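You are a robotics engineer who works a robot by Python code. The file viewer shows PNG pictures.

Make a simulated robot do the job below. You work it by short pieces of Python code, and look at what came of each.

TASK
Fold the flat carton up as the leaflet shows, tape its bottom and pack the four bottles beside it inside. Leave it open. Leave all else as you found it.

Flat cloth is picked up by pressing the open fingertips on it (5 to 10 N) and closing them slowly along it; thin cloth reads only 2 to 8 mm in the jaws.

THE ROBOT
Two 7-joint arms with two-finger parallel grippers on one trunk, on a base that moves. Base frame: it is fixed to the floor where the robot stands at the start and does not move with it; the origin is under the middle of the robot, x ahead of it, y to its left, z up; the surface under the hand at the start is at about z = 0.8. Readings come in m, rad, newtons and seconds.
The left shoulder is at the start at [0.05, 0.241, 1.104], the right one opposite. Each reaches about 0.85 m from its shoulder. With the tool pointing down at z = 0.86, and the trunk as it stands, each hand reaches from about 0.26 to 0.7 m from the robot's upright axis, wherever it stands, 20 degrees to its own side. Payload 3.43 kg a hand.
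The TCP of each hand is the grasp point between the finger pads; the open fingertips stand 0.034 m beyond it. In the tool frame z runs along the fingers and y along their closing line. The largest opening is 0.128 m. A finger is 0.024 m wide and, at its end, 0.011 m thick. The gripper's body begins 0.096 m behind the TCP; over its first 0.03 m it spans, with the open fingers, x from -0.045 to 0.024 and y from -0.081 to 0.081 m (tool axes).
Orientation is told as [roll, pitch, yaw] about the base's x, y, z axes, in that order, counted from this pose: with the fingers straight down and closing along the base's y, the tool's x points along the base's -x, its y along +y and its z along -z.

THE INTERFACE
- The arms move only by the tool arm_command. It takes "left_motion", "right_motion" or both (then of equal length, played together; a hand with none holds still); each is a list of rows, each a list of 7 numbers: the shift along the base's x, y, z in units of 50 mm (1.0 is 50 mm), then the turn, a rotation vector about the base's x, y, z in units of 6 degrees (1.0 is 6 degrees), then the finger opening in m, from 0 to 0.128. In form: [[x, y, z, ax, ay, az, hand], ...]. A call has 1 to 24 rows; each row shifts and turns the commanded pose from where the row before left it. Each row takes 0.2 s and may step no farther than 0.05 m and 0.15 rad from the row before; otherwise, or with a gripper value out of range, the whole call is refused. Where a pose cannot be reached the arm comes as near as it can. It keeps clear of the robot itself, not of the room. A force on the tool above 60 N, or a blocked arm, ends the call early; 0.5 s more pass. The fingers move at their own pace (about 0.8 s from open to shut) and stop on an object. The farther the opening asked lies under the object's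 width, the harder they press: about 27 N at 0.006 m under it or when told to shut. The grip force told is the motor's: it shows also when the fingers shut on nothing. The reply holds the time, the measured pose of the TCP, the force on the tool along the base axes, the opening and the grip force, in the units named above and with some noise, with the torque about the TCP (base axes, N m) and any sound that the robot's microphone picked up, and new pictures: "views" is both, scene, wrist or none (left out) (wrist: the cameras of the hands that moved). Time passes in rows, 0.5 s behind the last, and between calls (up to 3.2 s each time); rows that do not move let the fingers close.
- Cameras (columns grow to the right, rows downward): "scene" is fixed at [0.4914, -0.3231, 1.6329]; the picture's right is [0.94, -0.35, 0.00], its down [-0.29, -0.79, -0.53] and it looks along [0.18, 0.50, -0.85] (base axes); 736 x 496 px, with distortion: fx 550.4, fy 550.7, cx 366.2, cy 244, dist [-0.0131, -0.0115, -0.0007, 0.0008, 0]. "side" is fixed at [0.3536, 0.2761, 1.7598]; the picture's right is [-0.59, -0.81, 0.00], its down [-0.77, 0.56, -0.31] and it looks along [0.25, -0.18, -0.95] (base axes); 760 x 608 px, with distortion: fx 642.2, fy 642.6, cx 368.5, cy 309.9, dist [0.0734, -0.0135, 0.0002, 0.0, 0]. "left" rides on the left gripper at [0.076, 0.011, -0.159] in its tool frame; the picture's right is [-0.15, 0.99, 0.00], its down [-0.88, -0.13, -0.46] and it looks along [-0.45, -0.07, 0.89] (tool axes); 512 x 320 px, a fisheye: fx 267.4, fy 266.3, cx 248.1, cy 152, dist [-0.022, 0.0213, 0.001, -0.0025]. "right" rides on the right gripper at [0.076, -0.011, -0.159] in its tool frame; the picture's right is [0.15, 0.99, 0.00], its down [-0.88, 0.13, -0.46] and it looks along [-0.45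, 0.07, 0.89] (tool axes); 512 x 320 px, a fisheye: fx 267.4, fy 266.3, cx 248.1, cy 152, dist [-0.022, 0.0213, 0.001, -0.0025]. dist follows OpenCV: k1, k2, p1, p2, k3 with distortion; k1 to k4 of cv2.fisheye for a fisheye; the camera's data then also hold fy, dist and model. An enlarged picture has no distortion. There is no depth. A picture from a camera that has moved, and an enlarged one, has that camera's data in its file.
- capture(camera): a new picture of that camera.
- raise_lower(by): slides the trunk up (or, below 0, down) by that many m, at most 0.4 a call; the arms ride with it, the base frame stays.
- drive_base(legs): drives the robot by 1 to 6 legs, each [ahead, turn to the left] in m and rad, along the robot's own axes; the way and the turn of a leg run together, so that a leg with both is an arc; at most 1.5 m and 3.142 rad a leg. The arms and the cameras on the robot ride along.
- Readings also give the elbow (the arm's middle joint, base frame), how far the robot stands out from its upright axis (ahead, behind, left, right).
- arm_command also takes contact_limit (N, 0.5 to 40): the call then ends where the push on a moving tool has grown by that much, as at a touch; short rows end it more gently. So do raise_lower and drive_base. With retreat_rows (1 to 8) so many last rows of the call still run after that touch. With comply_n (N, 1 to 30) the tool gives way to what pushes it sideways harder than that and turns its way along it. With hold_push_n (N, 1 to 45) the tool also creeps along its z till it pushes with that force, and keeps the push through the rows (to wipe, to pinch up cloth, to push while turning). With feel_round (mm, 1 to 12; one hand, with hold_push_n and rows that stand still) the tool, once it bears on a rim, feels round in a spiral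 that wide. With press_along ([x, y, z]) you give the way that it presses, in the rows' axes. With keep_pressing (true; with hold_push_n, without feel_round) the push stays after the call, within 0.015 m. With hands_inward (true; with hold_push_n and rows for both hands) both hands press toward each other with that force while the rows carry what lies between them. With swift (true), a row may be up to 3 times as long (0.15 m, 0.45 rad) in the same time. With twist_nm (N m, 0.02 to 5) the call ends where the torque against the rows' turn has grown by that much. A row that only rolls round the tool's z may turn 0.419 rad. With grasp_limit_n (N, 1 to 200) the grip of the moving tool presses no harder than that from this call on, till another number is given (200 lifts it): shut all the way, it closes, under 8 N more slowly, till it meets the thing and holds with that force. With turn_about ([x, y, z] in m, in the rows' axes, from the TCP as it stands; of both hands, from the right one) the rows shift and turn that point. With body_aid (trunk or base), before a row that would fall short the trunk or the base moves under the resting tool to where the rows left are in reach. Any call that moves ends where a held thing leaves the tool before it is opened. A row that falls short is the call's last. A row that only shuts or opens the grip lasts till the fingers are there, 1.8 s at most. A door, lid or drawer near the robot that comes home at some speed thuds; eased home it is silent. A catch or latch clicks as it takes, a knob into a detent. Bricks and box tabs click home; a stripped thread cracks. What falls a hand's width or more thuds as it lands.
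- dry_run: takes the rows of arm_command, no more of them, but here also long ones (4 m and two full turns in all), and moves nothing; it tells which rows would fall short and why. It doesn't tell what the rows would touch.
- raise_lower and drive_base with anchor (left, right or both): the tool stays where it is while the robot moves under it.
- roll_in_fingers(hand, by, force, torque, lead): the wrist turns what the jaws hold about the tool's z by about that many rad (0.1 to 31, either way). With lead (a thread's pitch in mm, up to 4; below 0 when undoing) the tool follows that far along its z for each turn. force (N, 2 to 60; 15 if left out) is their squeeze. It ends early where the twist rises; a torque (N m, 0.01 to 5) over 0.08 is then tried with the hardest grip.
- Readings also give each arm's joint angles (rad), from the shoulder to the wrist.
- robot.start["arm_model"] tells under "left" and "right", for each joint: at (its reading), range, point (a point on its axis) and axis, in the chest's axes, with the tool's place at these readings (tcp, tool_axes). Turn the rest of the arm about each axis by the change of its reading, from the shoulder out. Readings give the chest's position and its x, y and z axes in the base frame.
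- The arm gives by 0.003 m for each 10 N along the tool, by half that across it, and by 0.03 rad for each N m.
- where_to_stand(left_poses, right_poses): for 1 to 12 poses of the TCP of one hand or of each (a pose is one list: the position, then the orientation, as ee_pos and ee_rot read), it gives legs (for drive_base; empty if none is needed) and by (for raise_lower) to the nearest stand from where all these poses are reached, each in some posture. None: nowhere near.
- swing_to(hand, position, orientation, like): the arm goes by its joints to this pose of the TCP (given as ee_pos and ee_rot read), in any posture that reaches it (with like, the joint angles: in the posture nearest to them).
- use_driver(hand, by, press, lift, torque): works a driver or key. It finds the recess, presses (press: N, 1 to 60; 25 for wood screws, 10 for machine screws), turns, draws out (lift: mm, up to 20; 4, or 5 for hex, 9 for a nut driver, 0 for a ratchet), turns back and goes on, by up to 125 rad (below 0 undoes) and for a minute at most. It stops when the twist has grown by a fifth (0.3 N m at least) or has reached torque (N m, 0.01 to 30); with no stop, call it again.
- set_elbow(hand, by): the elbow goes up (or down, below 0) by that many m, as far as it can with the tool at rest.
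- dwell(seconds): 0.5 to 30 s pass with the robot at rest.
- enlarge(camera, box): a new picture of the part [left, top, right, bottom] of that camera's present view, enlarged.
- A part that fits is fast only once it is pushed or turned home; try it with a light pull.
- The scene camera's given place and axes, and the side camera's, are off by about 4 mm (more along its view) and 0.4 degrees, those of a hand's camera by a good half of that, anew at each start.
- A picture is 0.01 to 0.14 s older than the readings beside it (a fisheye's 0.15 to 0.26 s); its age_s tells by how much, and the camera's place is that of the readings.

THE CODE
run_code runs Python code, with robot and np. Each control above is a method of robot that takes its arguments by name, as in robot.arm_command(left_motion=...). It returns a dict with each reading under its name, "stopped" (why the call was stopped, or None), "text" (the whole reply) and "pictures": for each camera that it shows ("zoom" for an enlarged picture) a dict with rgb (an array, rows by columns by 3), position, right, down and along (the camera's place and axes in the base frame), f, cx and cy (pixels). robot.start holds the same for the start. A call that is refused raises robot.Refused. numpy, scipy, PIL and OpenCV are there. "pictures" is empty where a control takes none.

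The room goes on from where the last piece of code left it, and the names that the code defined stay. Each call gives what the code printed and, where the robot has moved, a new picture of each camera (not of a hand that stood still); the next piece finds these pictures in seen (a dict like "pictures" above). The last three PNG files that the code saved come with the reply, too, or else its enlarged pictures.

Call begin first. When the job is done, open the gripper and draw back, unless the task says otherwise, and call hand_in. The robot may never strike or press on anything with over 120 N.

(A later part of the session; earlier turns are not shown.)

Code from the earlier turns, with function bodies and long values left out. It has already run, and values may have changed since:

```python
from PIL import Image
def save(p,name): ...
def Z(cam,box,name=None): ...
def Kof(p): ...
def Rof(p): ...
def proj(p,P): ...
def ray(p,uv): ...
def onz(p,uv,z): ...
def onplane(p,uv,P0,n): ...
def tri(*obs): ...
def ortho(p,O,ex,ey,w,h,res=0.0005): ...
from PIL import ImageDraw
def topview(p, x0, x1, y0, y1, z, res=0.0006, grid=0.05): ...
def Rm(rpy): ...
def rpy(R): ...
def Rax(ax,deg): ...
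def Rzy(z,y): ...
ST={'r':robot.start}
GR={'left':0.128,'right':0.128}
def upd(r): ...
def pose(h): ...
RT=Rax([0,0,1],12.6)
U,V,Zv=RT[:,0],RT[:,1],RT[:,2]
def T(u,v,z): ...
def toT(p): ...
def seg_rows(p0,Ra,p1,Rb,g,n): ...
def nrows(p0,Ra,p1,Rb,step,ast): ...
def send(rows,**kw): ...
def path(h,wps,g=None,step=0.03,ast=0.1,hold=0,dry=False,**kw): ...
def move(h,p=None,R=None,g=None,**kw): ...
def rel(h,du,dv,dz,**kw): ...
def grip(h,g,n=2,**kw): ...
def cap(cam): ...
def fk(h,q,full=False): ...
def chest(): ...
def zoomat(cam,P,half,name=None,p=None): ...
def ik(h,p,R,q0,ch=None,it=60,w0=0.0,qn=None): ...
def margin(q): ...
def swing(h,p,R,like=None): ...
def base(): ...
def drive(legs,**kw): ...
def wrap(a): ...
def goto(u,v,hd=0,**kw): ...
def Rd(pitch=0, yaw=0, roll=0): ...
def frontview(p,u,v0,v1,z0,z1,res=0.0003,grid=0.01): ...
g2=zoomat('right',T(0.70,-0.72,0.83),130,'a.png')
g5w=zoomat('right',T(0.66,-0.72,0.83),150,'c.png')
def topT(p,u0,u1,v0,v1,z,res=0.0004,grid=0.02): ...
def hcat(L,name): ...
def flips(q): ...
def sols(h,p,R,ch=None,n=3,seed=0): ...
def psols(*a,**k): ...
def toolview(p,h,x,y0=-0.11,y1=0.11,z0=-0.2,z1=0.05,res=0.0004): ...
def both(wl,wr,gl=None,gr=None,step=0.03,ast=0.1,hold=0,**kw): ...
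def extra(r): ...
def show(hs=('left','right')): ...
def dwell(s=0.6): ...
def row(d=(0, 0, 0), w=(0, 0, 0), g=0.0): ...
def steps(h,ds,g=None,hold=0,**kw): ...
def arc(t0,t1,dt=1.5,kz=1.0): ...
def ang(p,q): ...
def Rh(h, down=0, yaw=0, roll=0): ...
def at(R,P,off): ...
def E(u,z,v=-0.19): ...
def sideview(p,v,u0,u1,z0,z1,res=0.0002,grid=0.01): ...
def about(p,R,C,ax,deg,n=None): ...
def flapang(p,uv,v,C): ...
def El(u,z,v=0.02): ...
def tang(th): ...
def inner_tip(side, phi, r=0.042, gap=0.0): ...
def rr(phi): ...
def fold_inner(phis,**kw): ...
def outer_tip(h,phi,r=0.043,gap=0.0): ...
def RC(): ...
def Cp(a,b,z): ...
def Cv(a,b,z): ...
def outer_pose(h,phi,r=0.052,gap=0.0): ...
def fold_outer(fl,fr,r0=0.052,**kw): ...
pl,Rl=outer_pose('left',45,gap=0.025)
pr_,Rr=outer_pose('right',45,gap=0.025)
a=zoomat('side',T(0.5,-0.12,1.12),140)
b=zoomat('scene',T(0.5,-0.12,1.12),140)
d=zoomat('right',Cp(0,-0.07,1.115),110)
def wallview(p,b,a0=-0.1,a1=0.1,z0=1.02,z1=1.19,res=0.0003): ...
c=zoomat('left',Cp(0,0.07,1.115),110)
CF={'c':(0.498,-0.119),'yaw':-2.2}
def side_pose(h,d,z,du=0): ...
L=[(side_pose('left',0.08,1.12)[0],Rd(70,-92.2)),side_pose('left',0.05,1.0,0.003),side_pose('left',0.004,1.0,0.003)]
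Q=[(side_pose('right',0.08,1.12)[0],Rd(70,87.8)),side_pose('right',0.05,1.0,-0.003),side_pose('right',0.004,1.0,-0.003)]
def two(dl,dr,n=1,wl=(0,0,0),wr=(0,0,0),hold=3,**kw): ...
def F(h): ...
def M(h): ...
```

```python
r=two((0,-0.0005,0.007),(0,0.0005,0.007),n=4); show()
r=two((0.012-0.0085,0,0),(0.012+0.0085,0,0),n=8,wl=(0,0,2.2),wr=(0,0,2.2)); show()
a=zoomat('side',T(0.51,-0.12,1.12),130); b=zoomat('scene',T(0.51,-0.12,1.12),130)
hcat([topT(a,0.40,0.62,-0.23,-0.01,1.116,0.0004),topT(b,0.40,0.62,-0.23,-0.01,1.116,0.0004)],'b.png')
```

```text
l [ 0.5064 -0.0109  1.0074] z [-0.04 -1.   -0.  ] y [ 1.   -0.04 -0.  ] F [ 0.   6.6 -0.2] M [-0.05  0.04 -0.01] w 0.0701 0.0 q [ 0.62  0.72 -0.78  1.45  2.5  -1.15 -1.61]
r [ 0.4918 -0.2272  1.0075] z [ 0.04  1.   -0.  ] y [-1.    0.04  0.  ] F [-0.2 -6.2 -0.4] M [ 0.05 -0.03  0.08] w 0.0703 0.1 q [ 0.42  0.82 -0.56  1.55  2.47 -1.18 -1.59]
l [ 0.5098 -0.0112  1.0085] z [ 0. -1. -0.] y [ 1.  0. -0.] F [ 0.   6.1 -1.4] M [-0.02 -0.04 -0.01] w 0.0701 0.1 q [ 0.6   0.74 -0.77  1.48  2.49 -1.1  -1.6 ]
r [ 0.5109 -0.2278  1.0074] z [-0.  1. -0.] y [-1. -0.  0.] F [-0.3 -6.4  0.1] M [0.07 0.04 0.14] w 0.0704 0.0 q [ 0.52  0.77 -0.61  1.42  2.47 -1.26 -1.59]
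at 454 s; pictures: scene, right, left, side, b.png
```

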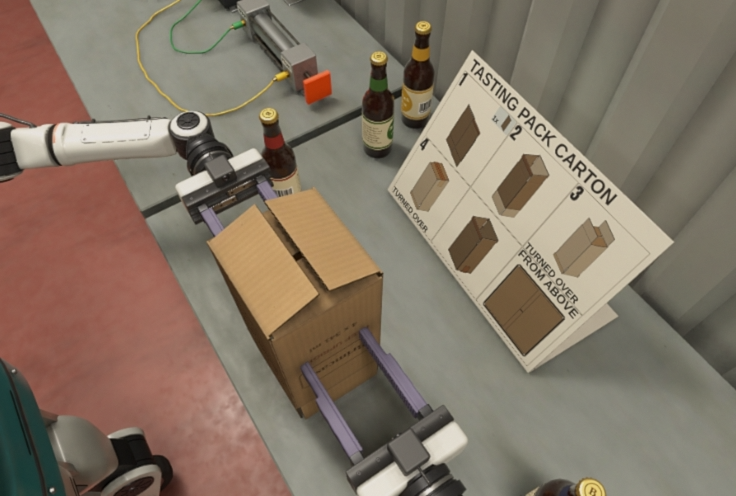

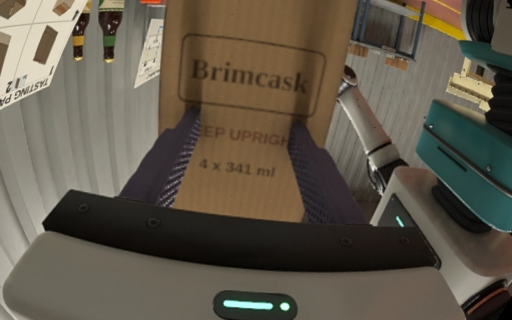

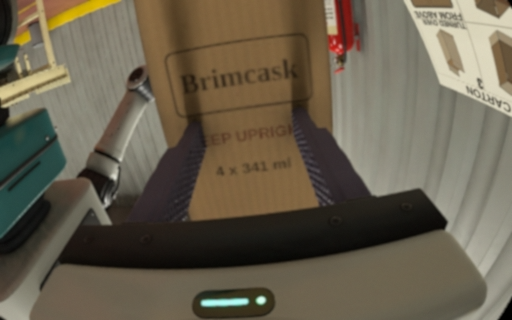

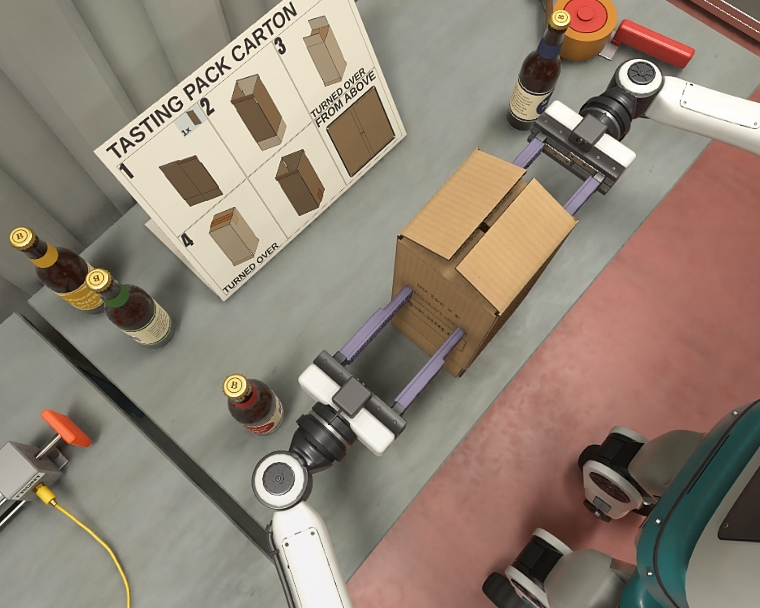

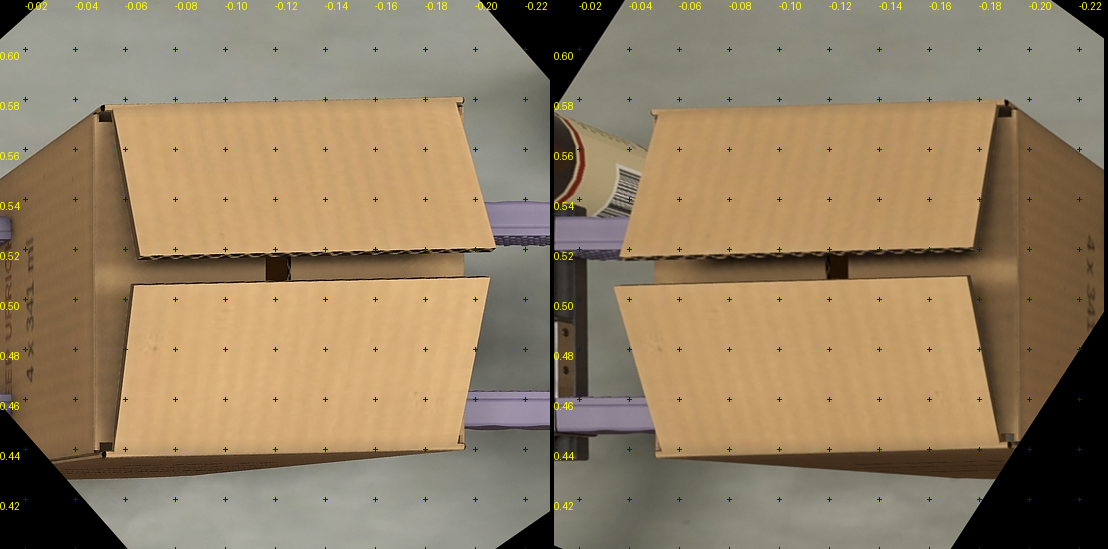

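```python
r=two((0,0,-0.0075),(0,0,-0.0075),n=5); show()
r=two((0,0.008,0),(0,-0.008,0),n=5,hold=1)
r=two((0,0.04,0),(0,-0.04,0),n=3,hold=0)
r=both([(T(0.48,0.08,1.12),Rd(70,-90))],[(T(0.48,-0.33,1.12),Rd(70,90))],step=0.025,hold=1); show()
a=zoomat('side',T(0.51,-0.12,1.12),130); b=zoomat('scene',T(0.51,-0.12,1.12),130)
hcat([topT(a,0.40,0.62,-0.23,-0.01,1.109,0.0004),topT(b,0.40,0.62,-0.23,-0.01,1.109,0.0004)],'b.png')
```

```text
l [ 0.5097 -0.0115  1.0002] z [ 0. -1. -0.] y [ 1.  0. -0.] F [-0.1  5.   1. ] M [-0.01 -0.02 -0.07] w 0.0701 0.1 q [ 0.59  0.72 -0.76  1.46  2.49 -1.11 -1.62]
r [ 0.5108 -0.2281  1.0002] z [-0.  1. -0.] y [-1. -0.  0.] F [-0.1 -5.6  0.3] M [0.06 0.04 0.16] w 0.0704 0.4 q [ 0.52  0.76 -0.61  1.4   2.46 -1.27 -1.6 ]
l [0.4794 0.0775 1.1189] z [-0.   -0.94 -0.34] y [ 1. -0. -0.] F [-0.1 -0.4 -0.2] M [-0.01 -0.02  0.01] w 0.0701 0.1 q [ 0.81  1.07 -0.64  1.75  2.36 -1.25 -1.13]
r [ 0.4794 -0.3292  1.1205] z [ 0.    0.94 -0.34] y [-1.  0. -0.] F [-0.3  0.6 -0.3] M [0.   0.02 0.03] w 0.0703 0.0 q [ 0.73  1.16 -0.53  1.65  2.43 -1.4  -1.23]
at 460 s; pictures: scene, right, left, side, b.png
```

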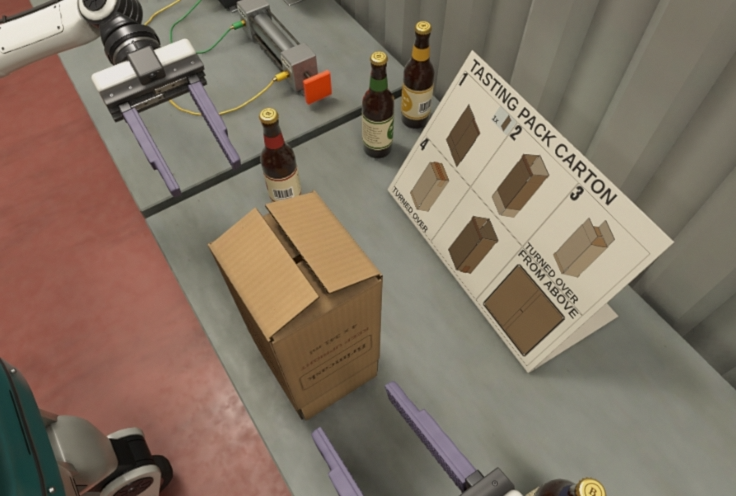

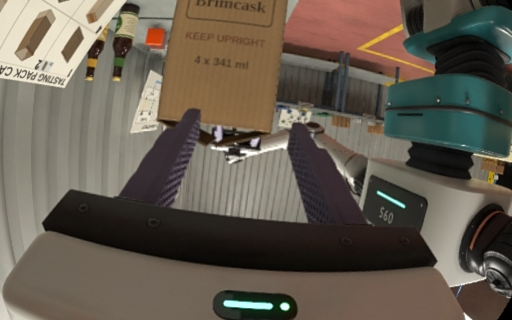

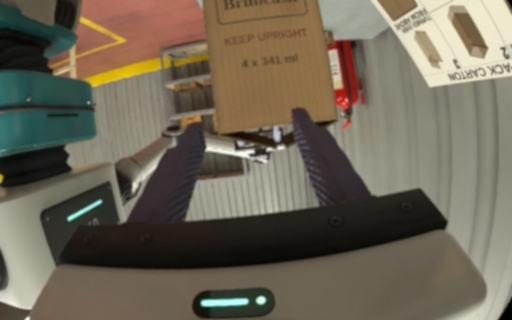

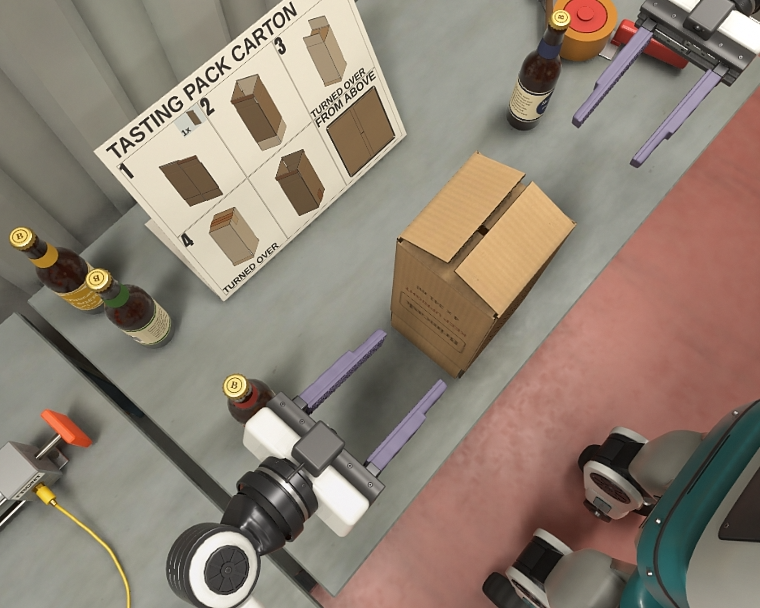

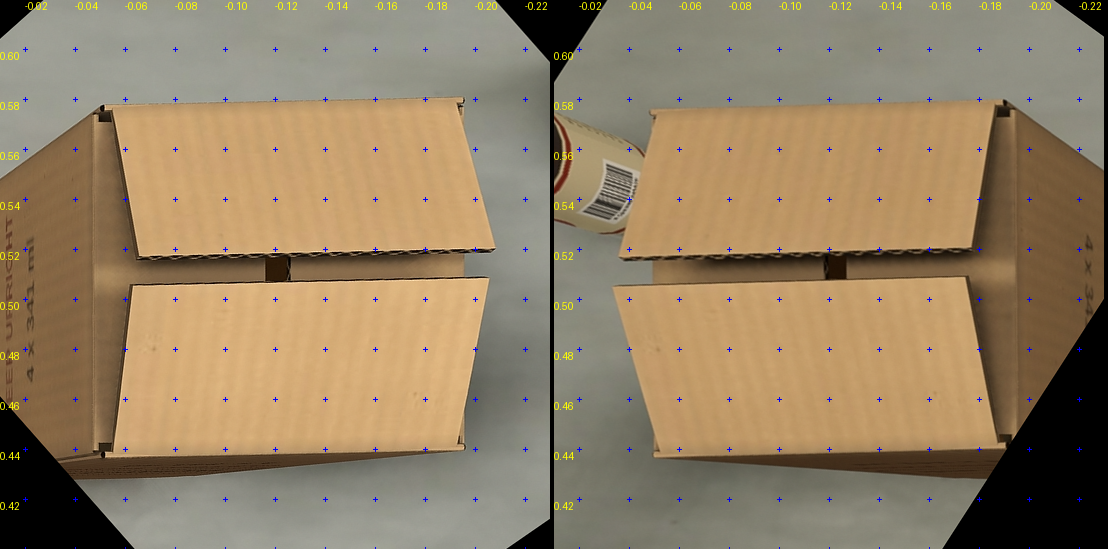

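```python
CF={'c':(0.511,-0.1195),'yaw':1.2}
GAM=20
def grasp_frame(gam=GAM,ta=-0.180,tc=-0.008,tb=0.027):
    g=np.radians(gam); z=np.array([np.cos(g),0,-np.sin(g)]); Rg=Rzy(z,[0,-1,0]); pg=np.array([ta,tb,tc])-z*0.034
    return pg,Rg     # tool pose in the gun frame (a,b,c)
PG,RG=grasp_frame()
def gunR(psi):
    s,c=np.sin(np.radians(psi)),np.cos(np.radians(psi)); return RC()@np.array([[0,-s,-c],[0,-c,s],[-1,0,0]]).T
def tool_for(P,G): return (np.array(P)+G@PG,G@RG)
def gpose(b,z,psi,a=0): return tool_for(Cp(a,b,z),gunR(psi))
def chk(h,poses,q0,ch=None):
    q=np.array(q0,float); c,Rc=ch or chest()
    for p,R in poses:
        q,e=ik(h,p,R,q,ch,it=40,w0=0.3); pts=fk(h,q,True)[2]
        print('  ',q.round(2),'m %.2f'%margin(q),'e %.4f'%e,'elb',toT(c+Rc@pts[3]).round(2),'wr',toT(c+Rc@pts[5]).round(2))
keys=[gpose(-0.092,1.16,14),gpose(-0.086,1.065,14),gpose(-0.08,1.131,14),gpose(0,1.131,35),gpose(0.08,1.131,50),gpose(0.086,1.06,50),gpose(0.09,1.06,25)]
psols('left',*keys[1],n=2)
chk('left',keys,[1.9,0.6,-1.3,1.5,1.9,-1.6,0.5])
Rhold=Rd(90,90+CF['yaw'],180)
psols('right',Cp(0,-0.074-0.009,1.131),Rhold,n=0)
psols('right',Cp(0,-0.074-0.009,1.131),Rd(90,91.2),n=0)
G0=RT@Rax([0,0,1],9); P0=T(0.796,-0.714,0.8295)
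for ub,vb,zc in ((-0.1,-0.9,1.1),(-0.15,-0.85,1.1),(-0.15,-0.8,1.1)):
    ch=(T(ub,vb,zc),RT); print(ub,vb); psols('left',*tool_for(P0,G0),ch=ch,n=0)
```

```text
[ 2.23  0.05 -1.54  1.27 -1.23  1.49 -1.8 ] 0.46 [0.33 0.15 1.41]
    [ 2.16  0.05 -1.44  1.27  1.82 -1.56  1.36] 0.45 [0.35 0.14 1.4 ]
   [ 2.31 -0.11 -1.39  0.84  1.89 -1.73  1.15] m 0.28 e 0.0001 elb [0.31 0.09 1.43] wr [ 0.43 -0.13  1.59]
   [ 2.16  0.05 -1.44  1.27  1.82 -1.56  1.36] m 0.45 e 0.0001 elb [0.35 0.14 1.4 ] wr [ 0.43 -0.13  1.49]
   [ 2.27 -0.01 -1.41  1.04  1.89 -1.67  1.23] m 0.34 e 0.0001 elb [0.32 0.12 1.42] wr [ 0.43 -0.12  1.56]
   [ 2.    0.68 -1.2   1.67  1.91 -1.46  1.29] m 0.55 e 0.0000 elb [0.31 0.33 1.33] wr [0.42 0.11 1.5 ]
   [ 1.61  1.11 -0.9   1.8   2.06 -1.36  1.02] m 0.64 e 0.0000 elb [0.24 0.42 1.24] wr [0.42 0.27 1.43]
   [ 1.32  1.2  -0.79  1.92  2.01 -1.25  0.94] m 0.59 e 0.0000 elb [0.21 0.43 1.2 ] wr [0.42 0.28 1.36]
   [ 1.99  0.8  -1.29  1.79  1.87 -1.52  1.2 ] m 0.49 e 0.0000 elb [0.29 0.36 1.32] wr [0.42 0.13 1.46]
    [ 0.81  0.9  -0.77  1.63 -0.53  1.09 -1.38] 0.89 [ 0.25 -0.57  1.09]
    [ 0.56  0.55 -0.21  1.63  2.13 -1.38  2.07] 0.63 [ 0.25 -0.49  1.  ]
    [ 1.2   1.03 -1.34  1.63 -0.14  1.    1.47] 0.89 [ 0.26 -0.59  1.16]
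    [ 0.75  0.86 -0.68  1.63 -0.6   1.12  1.81] 0.89 [ 0.25 -0.56  1.08]
    [ 0.55  0.48 -0.14  1.63  2.06 -1.43 -1.04] 0.58 [ 0.25 -0.48  1.  ]
-0.1 -0.9
    [ 1.07  0.55 -1.47  1.55 -0.11 -1.14 -1.55] 0.86 [ 0.19 -0.51  0.97]
    [ 0.42  0.02 -0.33  1.55  2.66  0.87  0.64] 0.2 [ 0.09 -0.66  0.82]
-0.15 -0.85
    [ 1.12  0.32 -1.45  1.24 -0.09 -1.06 -1.57] 0.72 [ 0.17 -0.53  0.97]
    [ 0.59 -0.11 -0.34  1.24  2.52  0.8   0.74] 0.29 [ 0.09 -0.65  0.86]
-0.15 -0.8
    [ 1.12  0.18 -1.46  1.13 -0.1  -1.09 -1.57] 0.58 [ 0.18 -0.52  0.97]
    [ 0.65 -0.18 -0.43  1.13  2.43  0.84  0.89] 0.22 [ 0.1  -0.62  0.87]
at 460 s; pictures: none, as the robot has not moved
```

```python
r=both([(T(0.44,0.12,1.15),None)],[(T(0.44,-0.36,1.15),None)])
drive([[-0.40,0]])
goto(-0.36,-0.87,0); show()
r=upd(robot.raise_lower(by=-0.11))
pp_,Rp=tool_for(P0,G0); print(toT(pp_))
r=swing('left',T(0.22,-0.72,0.98),Rp,[1.2,0.55,-1.47,1.6,-0.11,-1.14,-1.55]); show()
drive([[0.22,0]]); show('left')
```

```text
base T [-0.3615 -0.0992] head 0.6 None
base T [-0.3743 -0.8736] head -1.0 None
l [ 0.0285 -0.6655  1.1503] z [-0.02 -0.94 -0.34] y [ 1.   -0.02  0.  ] F [-0.7  0.2 -0.2] M [ 0.    0.   -0.01] w 0.0701 0.1 q [ 0.75  1.28 -0.56  1.83  2.52 -1.29 -1.17]
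r [ 0.0205 -1.1448  1.1517] z [ 0.01  0.94 -0.34] y [-1.    0.02 -0.  ] F [-0.2  0.6 -0.4] M [ 0.    0.01 -0.02] w 0.0703 0.2 q [ 0.62  1.34 -0.42  1.72  2.58 -1.42 -1.27]
[ 0.5824 -0.7205  0.8331]
l [ 0.2197 -0.7201  0.9794] z [ 0.93  0.16 -0.34] y [ 0.16 -0.99 -0.  ] F [ 0.  -0.4  0.2] M [ 0.    0.   -0.01] w 0.0701 0.1 q [ 1.24  0.65 -1.37  2.05  0.12 -1.58 -1.69]
r [ 0.0216 -1.1463  1.04  ] z [ 0.02  0.94 -0.34] y [-1.    0.02 -0.  ] F [ 0.7  0.1 -0.5] M [-0.01 -0.02 -0.02] w 0.0703 0.1 q [ 0.63  1.35 -0.44  1.72  2.59 -1.42 -1.27]
base T [-0.1584 -0.877 ] head -0.6 None
l [ 0.4394 -0.7219  0.9793] z [ 0.93  0.16 -0.34] y [ 0.16 -0.99 -0.  ] F [-0.   0.7 -0.6] M [ 0.01 -0.01 -0.01] w 0.0701 0.0 q [ 1.24  0.65 -1.37  2.05  0.12 -1.58 -1.69]
at 483 s; pictures: scene, right, left, side
```

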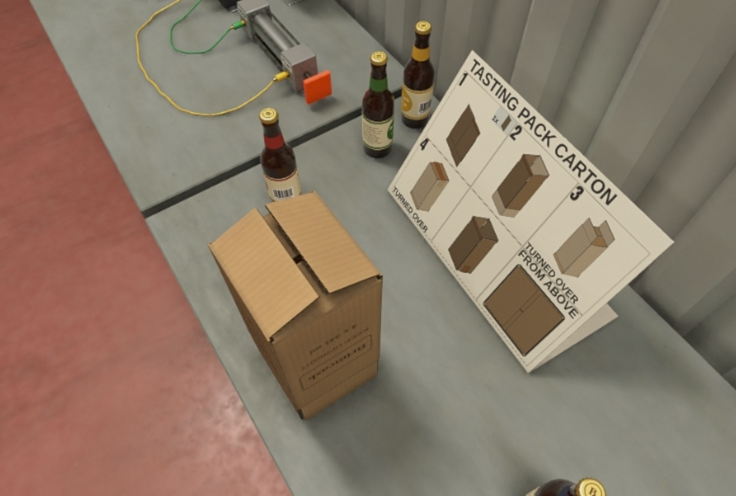

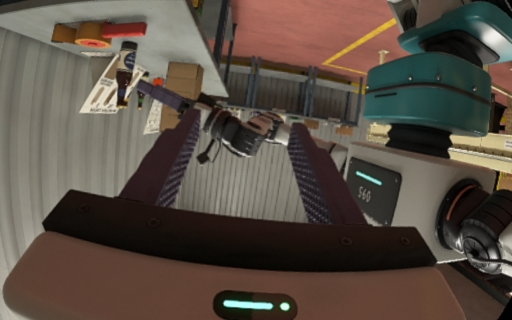

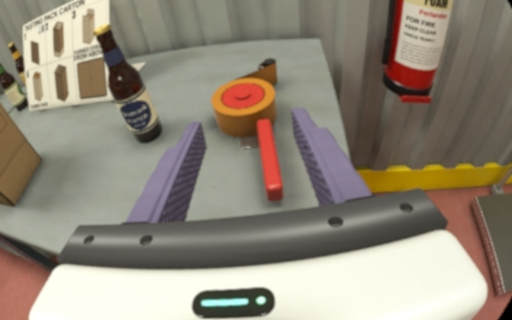

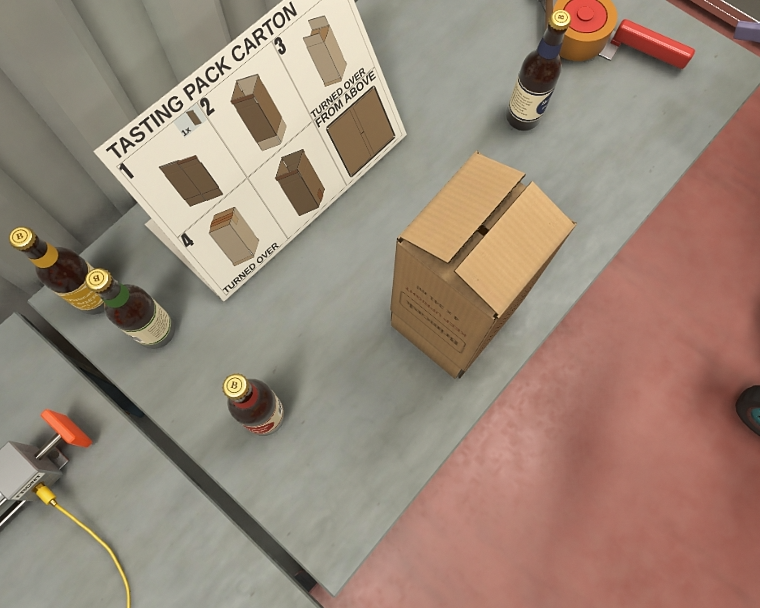

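```python
A0=G0[:,0]
r=path('left',[(pp_-A0*0.11+Zv*0.05,Rp),(pp_-A0*0.06+Zv*0.035,Rp)],g=0.06,step=0.015,hold=2); show('left')
k1=zoomat('left',T(0.60,-0.72,0.84),100,'a.png')
def gunview(p,P,G,c,a0=-0.32,a1=0.03,b0=-0.04,b1=0.13,res=0.0004):
    im=Image.fromarray(ortho(p,P+G@[a1,b1,c],-G[:,1],-G[:,0],b1-b0,a1-a0,res)); d=ImageDraw.Draw(im)
    for a in np.arange(np.ceil(a0*50)/50,a1,0.02):
        d.text((0,(a1-a)/res),'%.2f'%a,fill=(255,255,0))
        for b in np.arange(np.ceil(b0*100)/100,b1,0.01): x,y=(b1-b)/res,(a1-a)/res; d.line([x-1,y,x+1,y],fill=(0,255,255)); d.line([x,y-1,x,y+1],fill=(0,255,255))
    for b in np.arange(np.ceil(b0*50)/50,b1,0.02): d.text(((b1-b)/res,0),'%.2f'%b,fill=(255,255,0))
    return im
hcat([gunview(k1,P0,G0,0.0175),gunview(k1,P0,G0,0.025),gunview(g5w,P0,G0,0.0175),gunview(g2,P0,G0,0.025)],'b.png')
```

```text
l [ 0.5235 -0.7308  0.8689] z [ 0.93  0.15 -0.34] y [ 0.16 -0.99 -0.  ] F [-0.8 -0.6 -0.2] M [ 0.01  0.03 -0.03] w 0.0598 0.0 q [ 1.12  0.5  -1.46  1.58 -0.06 -1.24 -1.58]
at 486 s; pictures: scene, left, side, a.png, b.png
```

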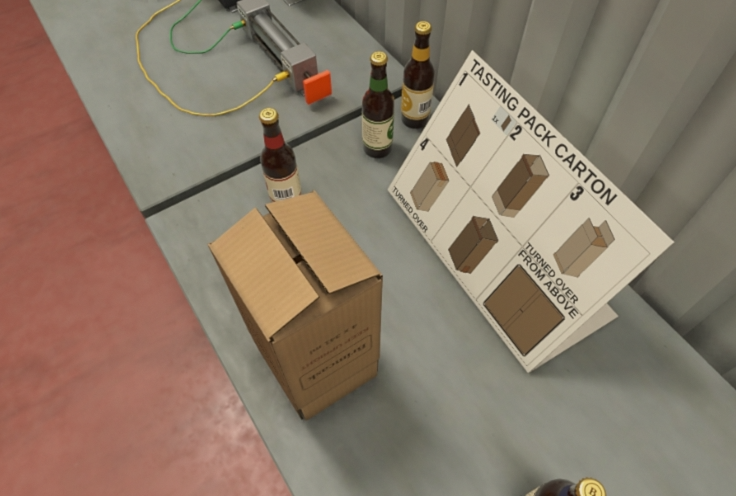

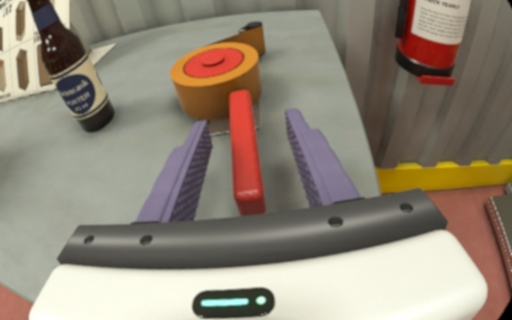

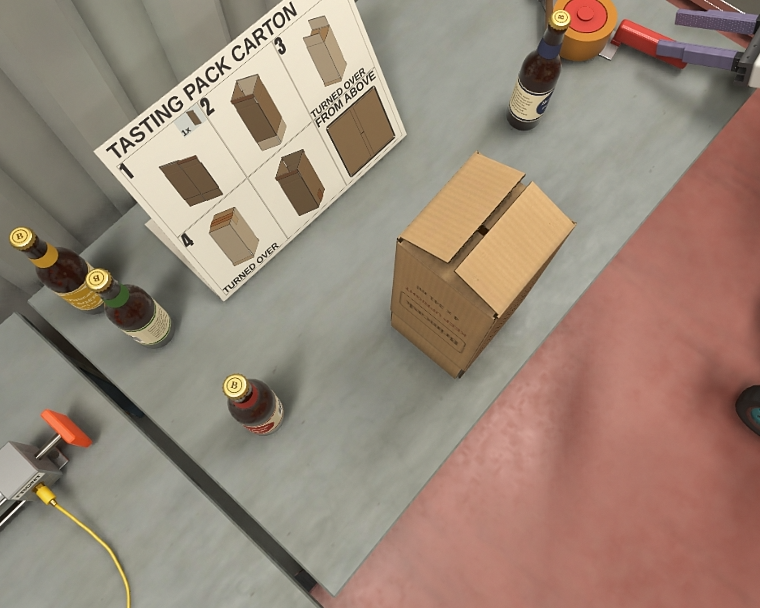

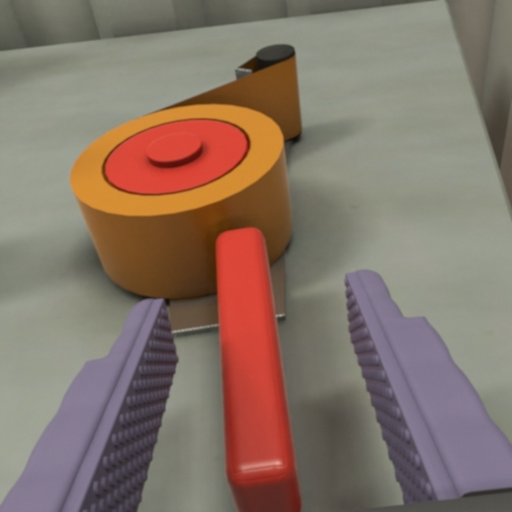

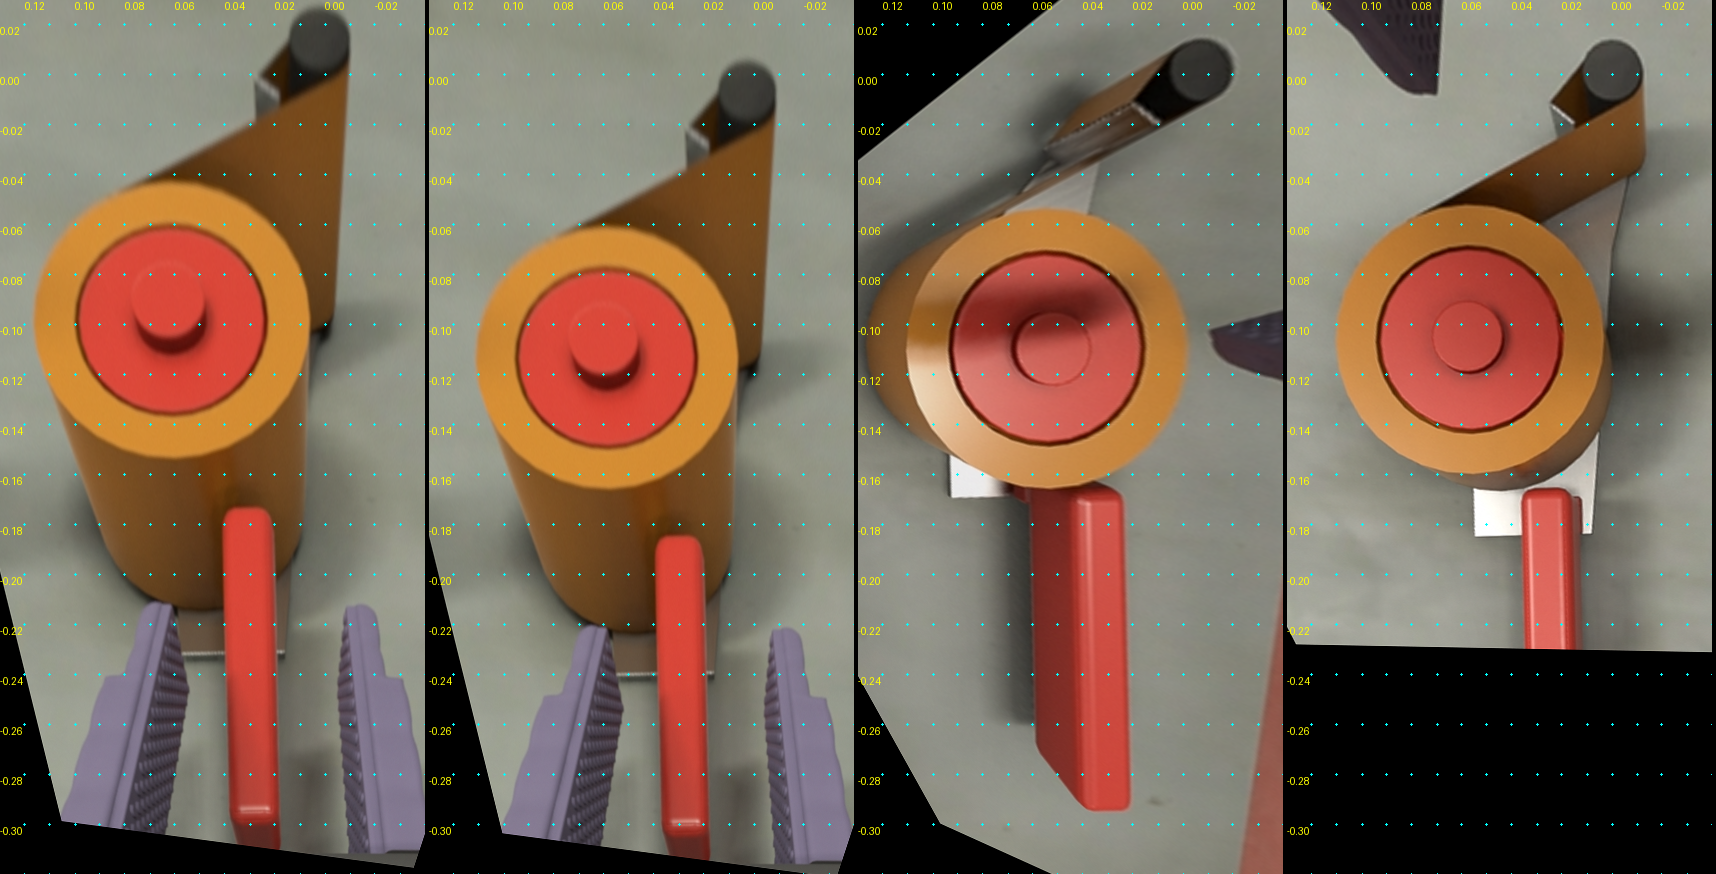

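```python
p,R=pose('left')
for uv in [(164,299),(347,275)]:
    Q=onplane(k1,uv,p+R[:,2]*0.034,R[:,2]); print(uv,R.T@(Q-p))
h_f=onz(k1,(240,232),0.847); h_r=onz(k1,(261,468),0.847); print(toT(h_f),toT(h_r),np.degrees(np.arctan2(*toT(h_f-h_r)[[1,0]])))
print('roller',toT(onz(k1,(275,52),0.855)))
```

```text
(164, 299) [ 0.0098 -0.0288  0.034 ]
(347, 275) [0.0091 0.0319 0.034 ]
[ 0.6178 -0.7113  0.847 ] [ 0.5008 -0.7322  0.847 ] 10.14154703287003
roller [ 0.7876 -0.7124  0.855 ]
at 486 s; pictures: none, as the robot has not moved
```

```python
G0=RT@Rax([0,0,1],10.15); P0=T(0.793,-0.709,0.8295); PG,RG=grasp_frame(ta=-0.182,tb=0.030)
pp_,Rp=tool_for(P0,G0); A0=G0[:,0]
r=move('left',pp_-A0*0.035+Zv*0.018,Rp,g=0.045,step=0.01)
r=move('left',pp_,Rp,step=0.005,contact_limit=6); r=dwell(); show('left')
k2=zoomat('left',T(0.62,-0.71,0.84),100)
r=send({'left':[row(g=g) for g in (0.035,0.027,0.022,0.0,0.0,0.0,0.0)]}); show('left')
k3=zoomat('left',T(0.62,-0.71,0.84),100); GRASP=pose('left')
r=steps('left',[(0,0,0.003)]*6,hold=4); show('left')
k4=zoomat('left',T(0.62,-0.71,0.858),100)
hcat([k2['rgb'],k3['rgb'],k4['rgb']],'a.png')
```

```text
l [ 0.5773 -0.7188  0.8328] z [ 0.92  0.17 -0.34] y [ 0.18 -0.98 -0.  ] F [-0.5 -0.1 -1.6] M [0.   0.   0.02] w 0.0448 0.1 q [ 1.11  0.39 -1.47  1.26 -0.1  -1.04 -1.54]
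l [ 0.5776 -0.7184  0.8331] z [ 0.92  0.17 -0.35] y [ 0.18 -0.98  0.  ] F [-0.2  0.9  3. ] M [0.06 0.2  0.07] w 0.0219 27.2 q [ 1.11  0.39 -1.46  1.26 -0.09 -1.04 -1.54]
l [ 0.5764 -0.7174  0.8494] z [ 0.92  0.17 -0.34] y [ 0.18 -0.98  0.  ] F [-0.1 -0.1 -4.1] M [-0.19  0.36 -0.01] w 0.0219 26.6 q [ 1.13  0.41 -1.45  1.3  -0.06 -1.06 -1.57]
at 495 s; pictures: scene, left, side, a.png
```

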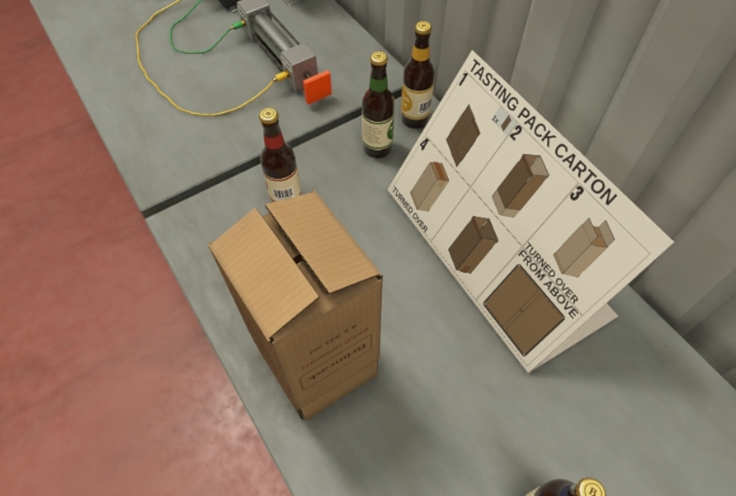

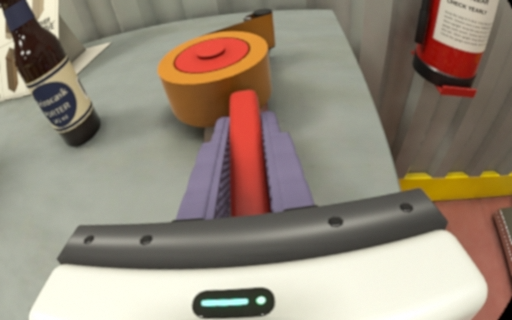

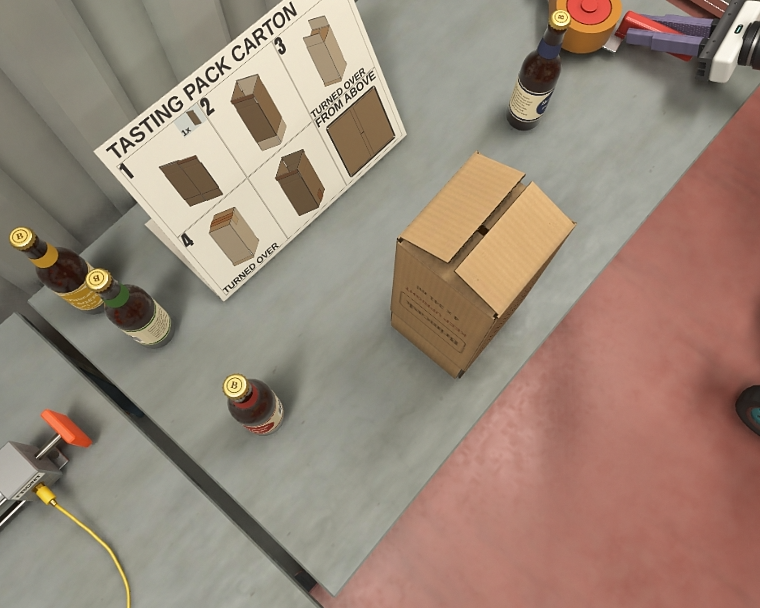

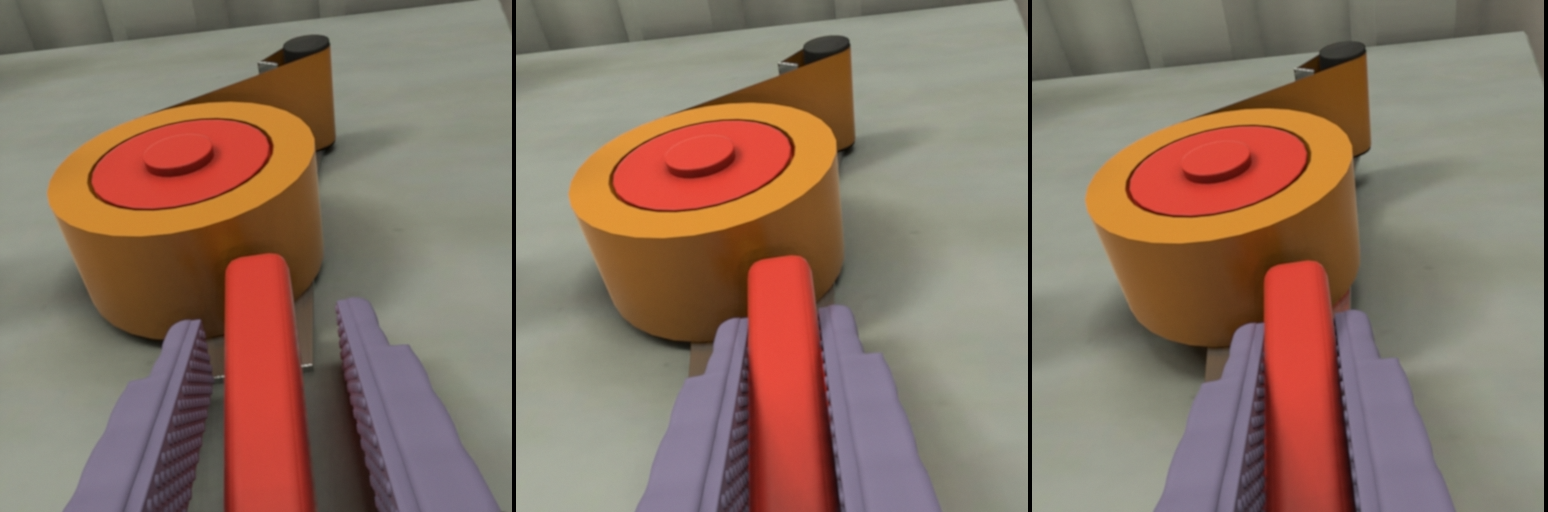

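```python
def gun_now():
    p,R=pose('left'); G=R@RG.T; return p-G@PG,G
def camtool(pic,uv,c):
    # point seen by the left wrist camera, on the gun plane c, in gun coordinates
    P,G=gun_now(); Q=onplane(pic,uv,P+G[:,2]*c,G[:,2]); return G.T@(Q-P)
print('roller end',camtool(k4,(1342-1032,51),0.0255),'hub',camtool(k4,(1216-1032,157),0.029))
r=rel('left',-0.06,0,0.14,step=0.015); 
drive([[-0.33,0]])
r=upd(robot.raise_lower(by=0.11)); show()
b=toT([*base()[:2],0]); print(b,chest()[0])
CF_save=dict(CF)
Pt=T(b[0]+0.45,b[1]+0.10,1.10); Gt=gunR(30); pt,Rt=tool_for(Pt,Gt)
psols('left',pt,Rt,n=0)
```

```text
roller end [-0.0054 -0.004   0.0255] hub [-0.11    0.0542  0.029 ]
base T [-0.4841 -0.8751] head -0.9 None
l [ 0.1919 -0.715   1.0989] z [ 0.92  0.17 -0.35] y [ 0.18 -0.98  0.  ] F [ 0.2 -0.3 -3.8] M [-0.17  0.4  -0.02] w 0.0219 26.9 q [ 1.33  0.57 -1.37  1.75  0.19 -1.4  -1.74]
r [-0.0854 -1.1455  1.1496] z [ 0.02  0.94 -0.34] y [-1.    0.02 -0.  ] F [ 0.5  0.3 -0.7] M [-0.03 -0.    0.  ] w 0.0703 0.1 q [ 0.64  1.35 -0.44  1.72  2.59 -1.42 -1.26]
[-0.4833 -0.8732  0.    ] [-0.2786 -0.9575  1.2158]
    [ 2.1   0.99 -1.31  1.78 -1.11  1.55 -2.03] 0.46 [-0.27 -0.39  1.32]
    [ 2.05  0.98 -1.24  1.78  2.01 -1.58  1.12] 0.43 [-0.26 -0.39  1.31]
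    [-0.53  2.17  1.17  1.78  2.29 -1.31  0.95] 0.39 [-0.32 -0.39  1.38]
    [-0.45  2.2   1.06  1.78 -0.81  1.27 -2.23] 0.37 [-0.33 -0.39  1.39]
at 502 s; pictures: scene, right, left, side
```

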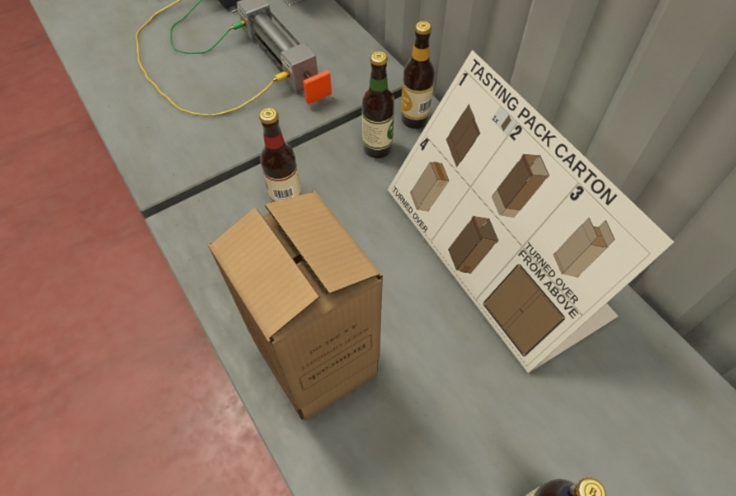

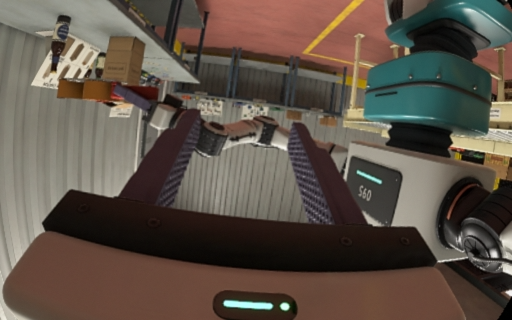

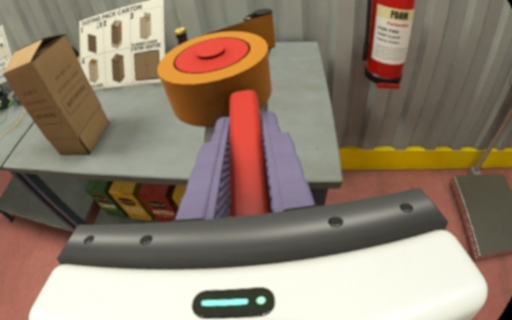

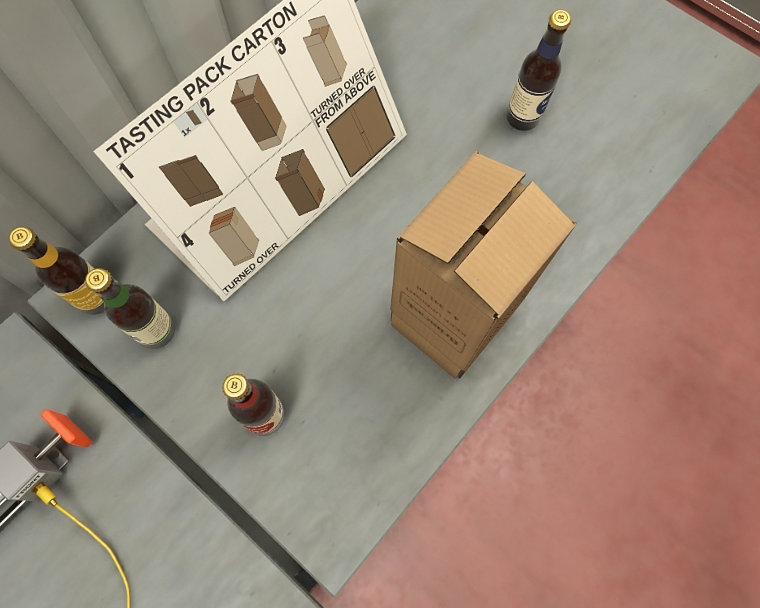

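```python
def jwps(h,q1,n=24,end=None):
    q0=np.array(ST['r'][h+'_joint angles']); c,Rc=chest(); out=[]
    for s in np.linspace(0,1,n+1)[1:]:
        p,R=fk(h,q0+(np.array(q1)-q0)*s); out.append((c+Rc@p,Rc@R))
    if end is not None: out[-1]=end
    return out
Q_PICK=np.array(ST['r']['left_joint angles'])
W=jwps('left',[2.05,0.98,-1.24,1.78,2.01,-1.58,1.12],24,(pt,Rt))
for p,R in W[::4]:
    G=R@RG.T; print(toT(p-G@PG).round(2),end=' ')
print()
r=path('left',W,step=0.025,ast=0.12,hold=1); show()
```

```text
[ 0.41 -0.69  1.09] [ 0.38 -0.62  1.07] [ 0.33 -0.59  1.05] [ 0.25 -0.6   1.02] [ 0.15 -0.64  1.02] [ 0.05 -0.72  1.05] 
l [-0.0386 -0.6913  1.301 ] z [ 0.35 -0.46 -0.82] y [-0.02  0.87 -0.5 ] F [ 0.8  0.  -4. ] M [ 0.27 -0.01 -0.02] w 0.0219 27.5 q [ 1.7   0.84 -0.76  1.78  1.82 -1.82  1.2 ]
r [-0.0858 -1.1444  1.15  ] z [ 0.02  0.94 -0.34] y [-1.    0.02 -0.  ] F [-0.8  1.   1.1] M [0.03 0.02 0.01] w 0.0703 0.0 q [ 0.62  1.34 -0.44  1.72  2.58 -1.42 -1.27]
at 513 s; pictures: scene, left, side
```

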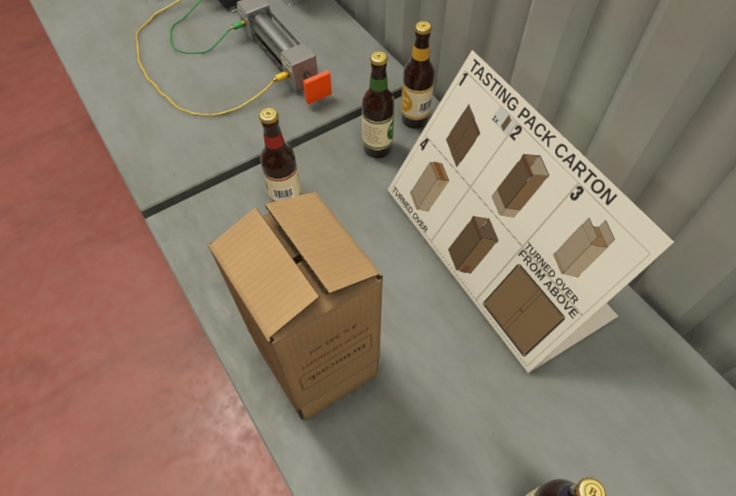

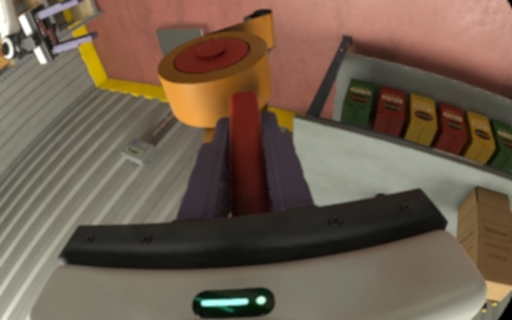

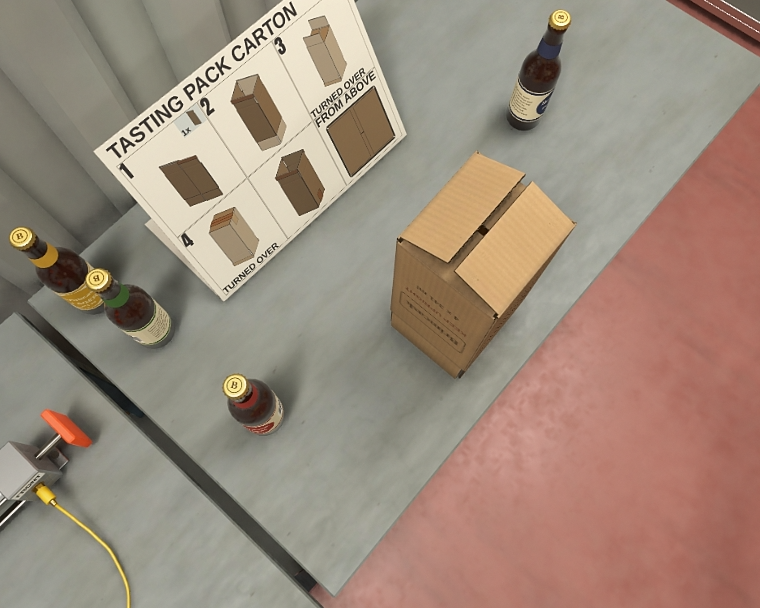

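```python
r=upd(robot.set_elbow(hand='left',by=0.06)); show('left')
r=rel('left',0,0.03,0.09,step=0.02); show('left')
goto(-0.48,-0.095,0)
b=toT([*base()[:2],0]); 
goto(-0.2,-0.095,0)
goto(0.04,-0.095,0); show(); print(toT(gun_now()[0]))
```

```text
l [-0.0378 -0.6921  1.3   ] z [ 0.35 -0.46 -0.82] y [-0.02  0.87 -0.5 ] F [-0.2 -0.2 -3.6] M [ 0.29  0.03 -0.02] w 0.0219 26.6 q [ 2.12  0.98 -1.33  1.77  2.04 -1.54  1.09]
l [-0.0377 -0.6625  1.3904] z [ 0.35 -0.46 -0.82] y [-0.02  0.87 -0.5 ] F [-0.9  0.2 -5. ] M [0.29 0.03 0.01] w 0.0219 26.6 q [ 2.26  0.87 -1.29  1.44  2.09 -1.76  1.  ]
base T [-0.4696 -0.0924] head -0.8 None
base T [-0.1989 -0.0973] head -0.5 None
base T [ 0.0375 -0.0948] head 0.1 None
l [0.479  0.1258 1.3913] z [ 0.36 -0.45 -0.82] y [-0.04  0.87 -0.5 ] F [ 0.7  0.8 -5.2] M [ 0.29  0.04 -0.01] w 0.0219 27.0 q [ 2.26  0.87 -1.29  1.44  2.09 -1.77  1.  ]
r [ 0.439  -0.3583  1.151 ] z [-0.    0.94 -0.34] y [-1. -0.  0.] F [-0.1 -0.6  0.1] M [ 0.02 -0.    0.01] w 0.0703 0.1 q [ 0.62  1.34 -0.43  1.72  2.58 -1.42 -1.27]
[0.485  0.0454 1.1908]
at 533 s; pictures: scene, right, left, side
```

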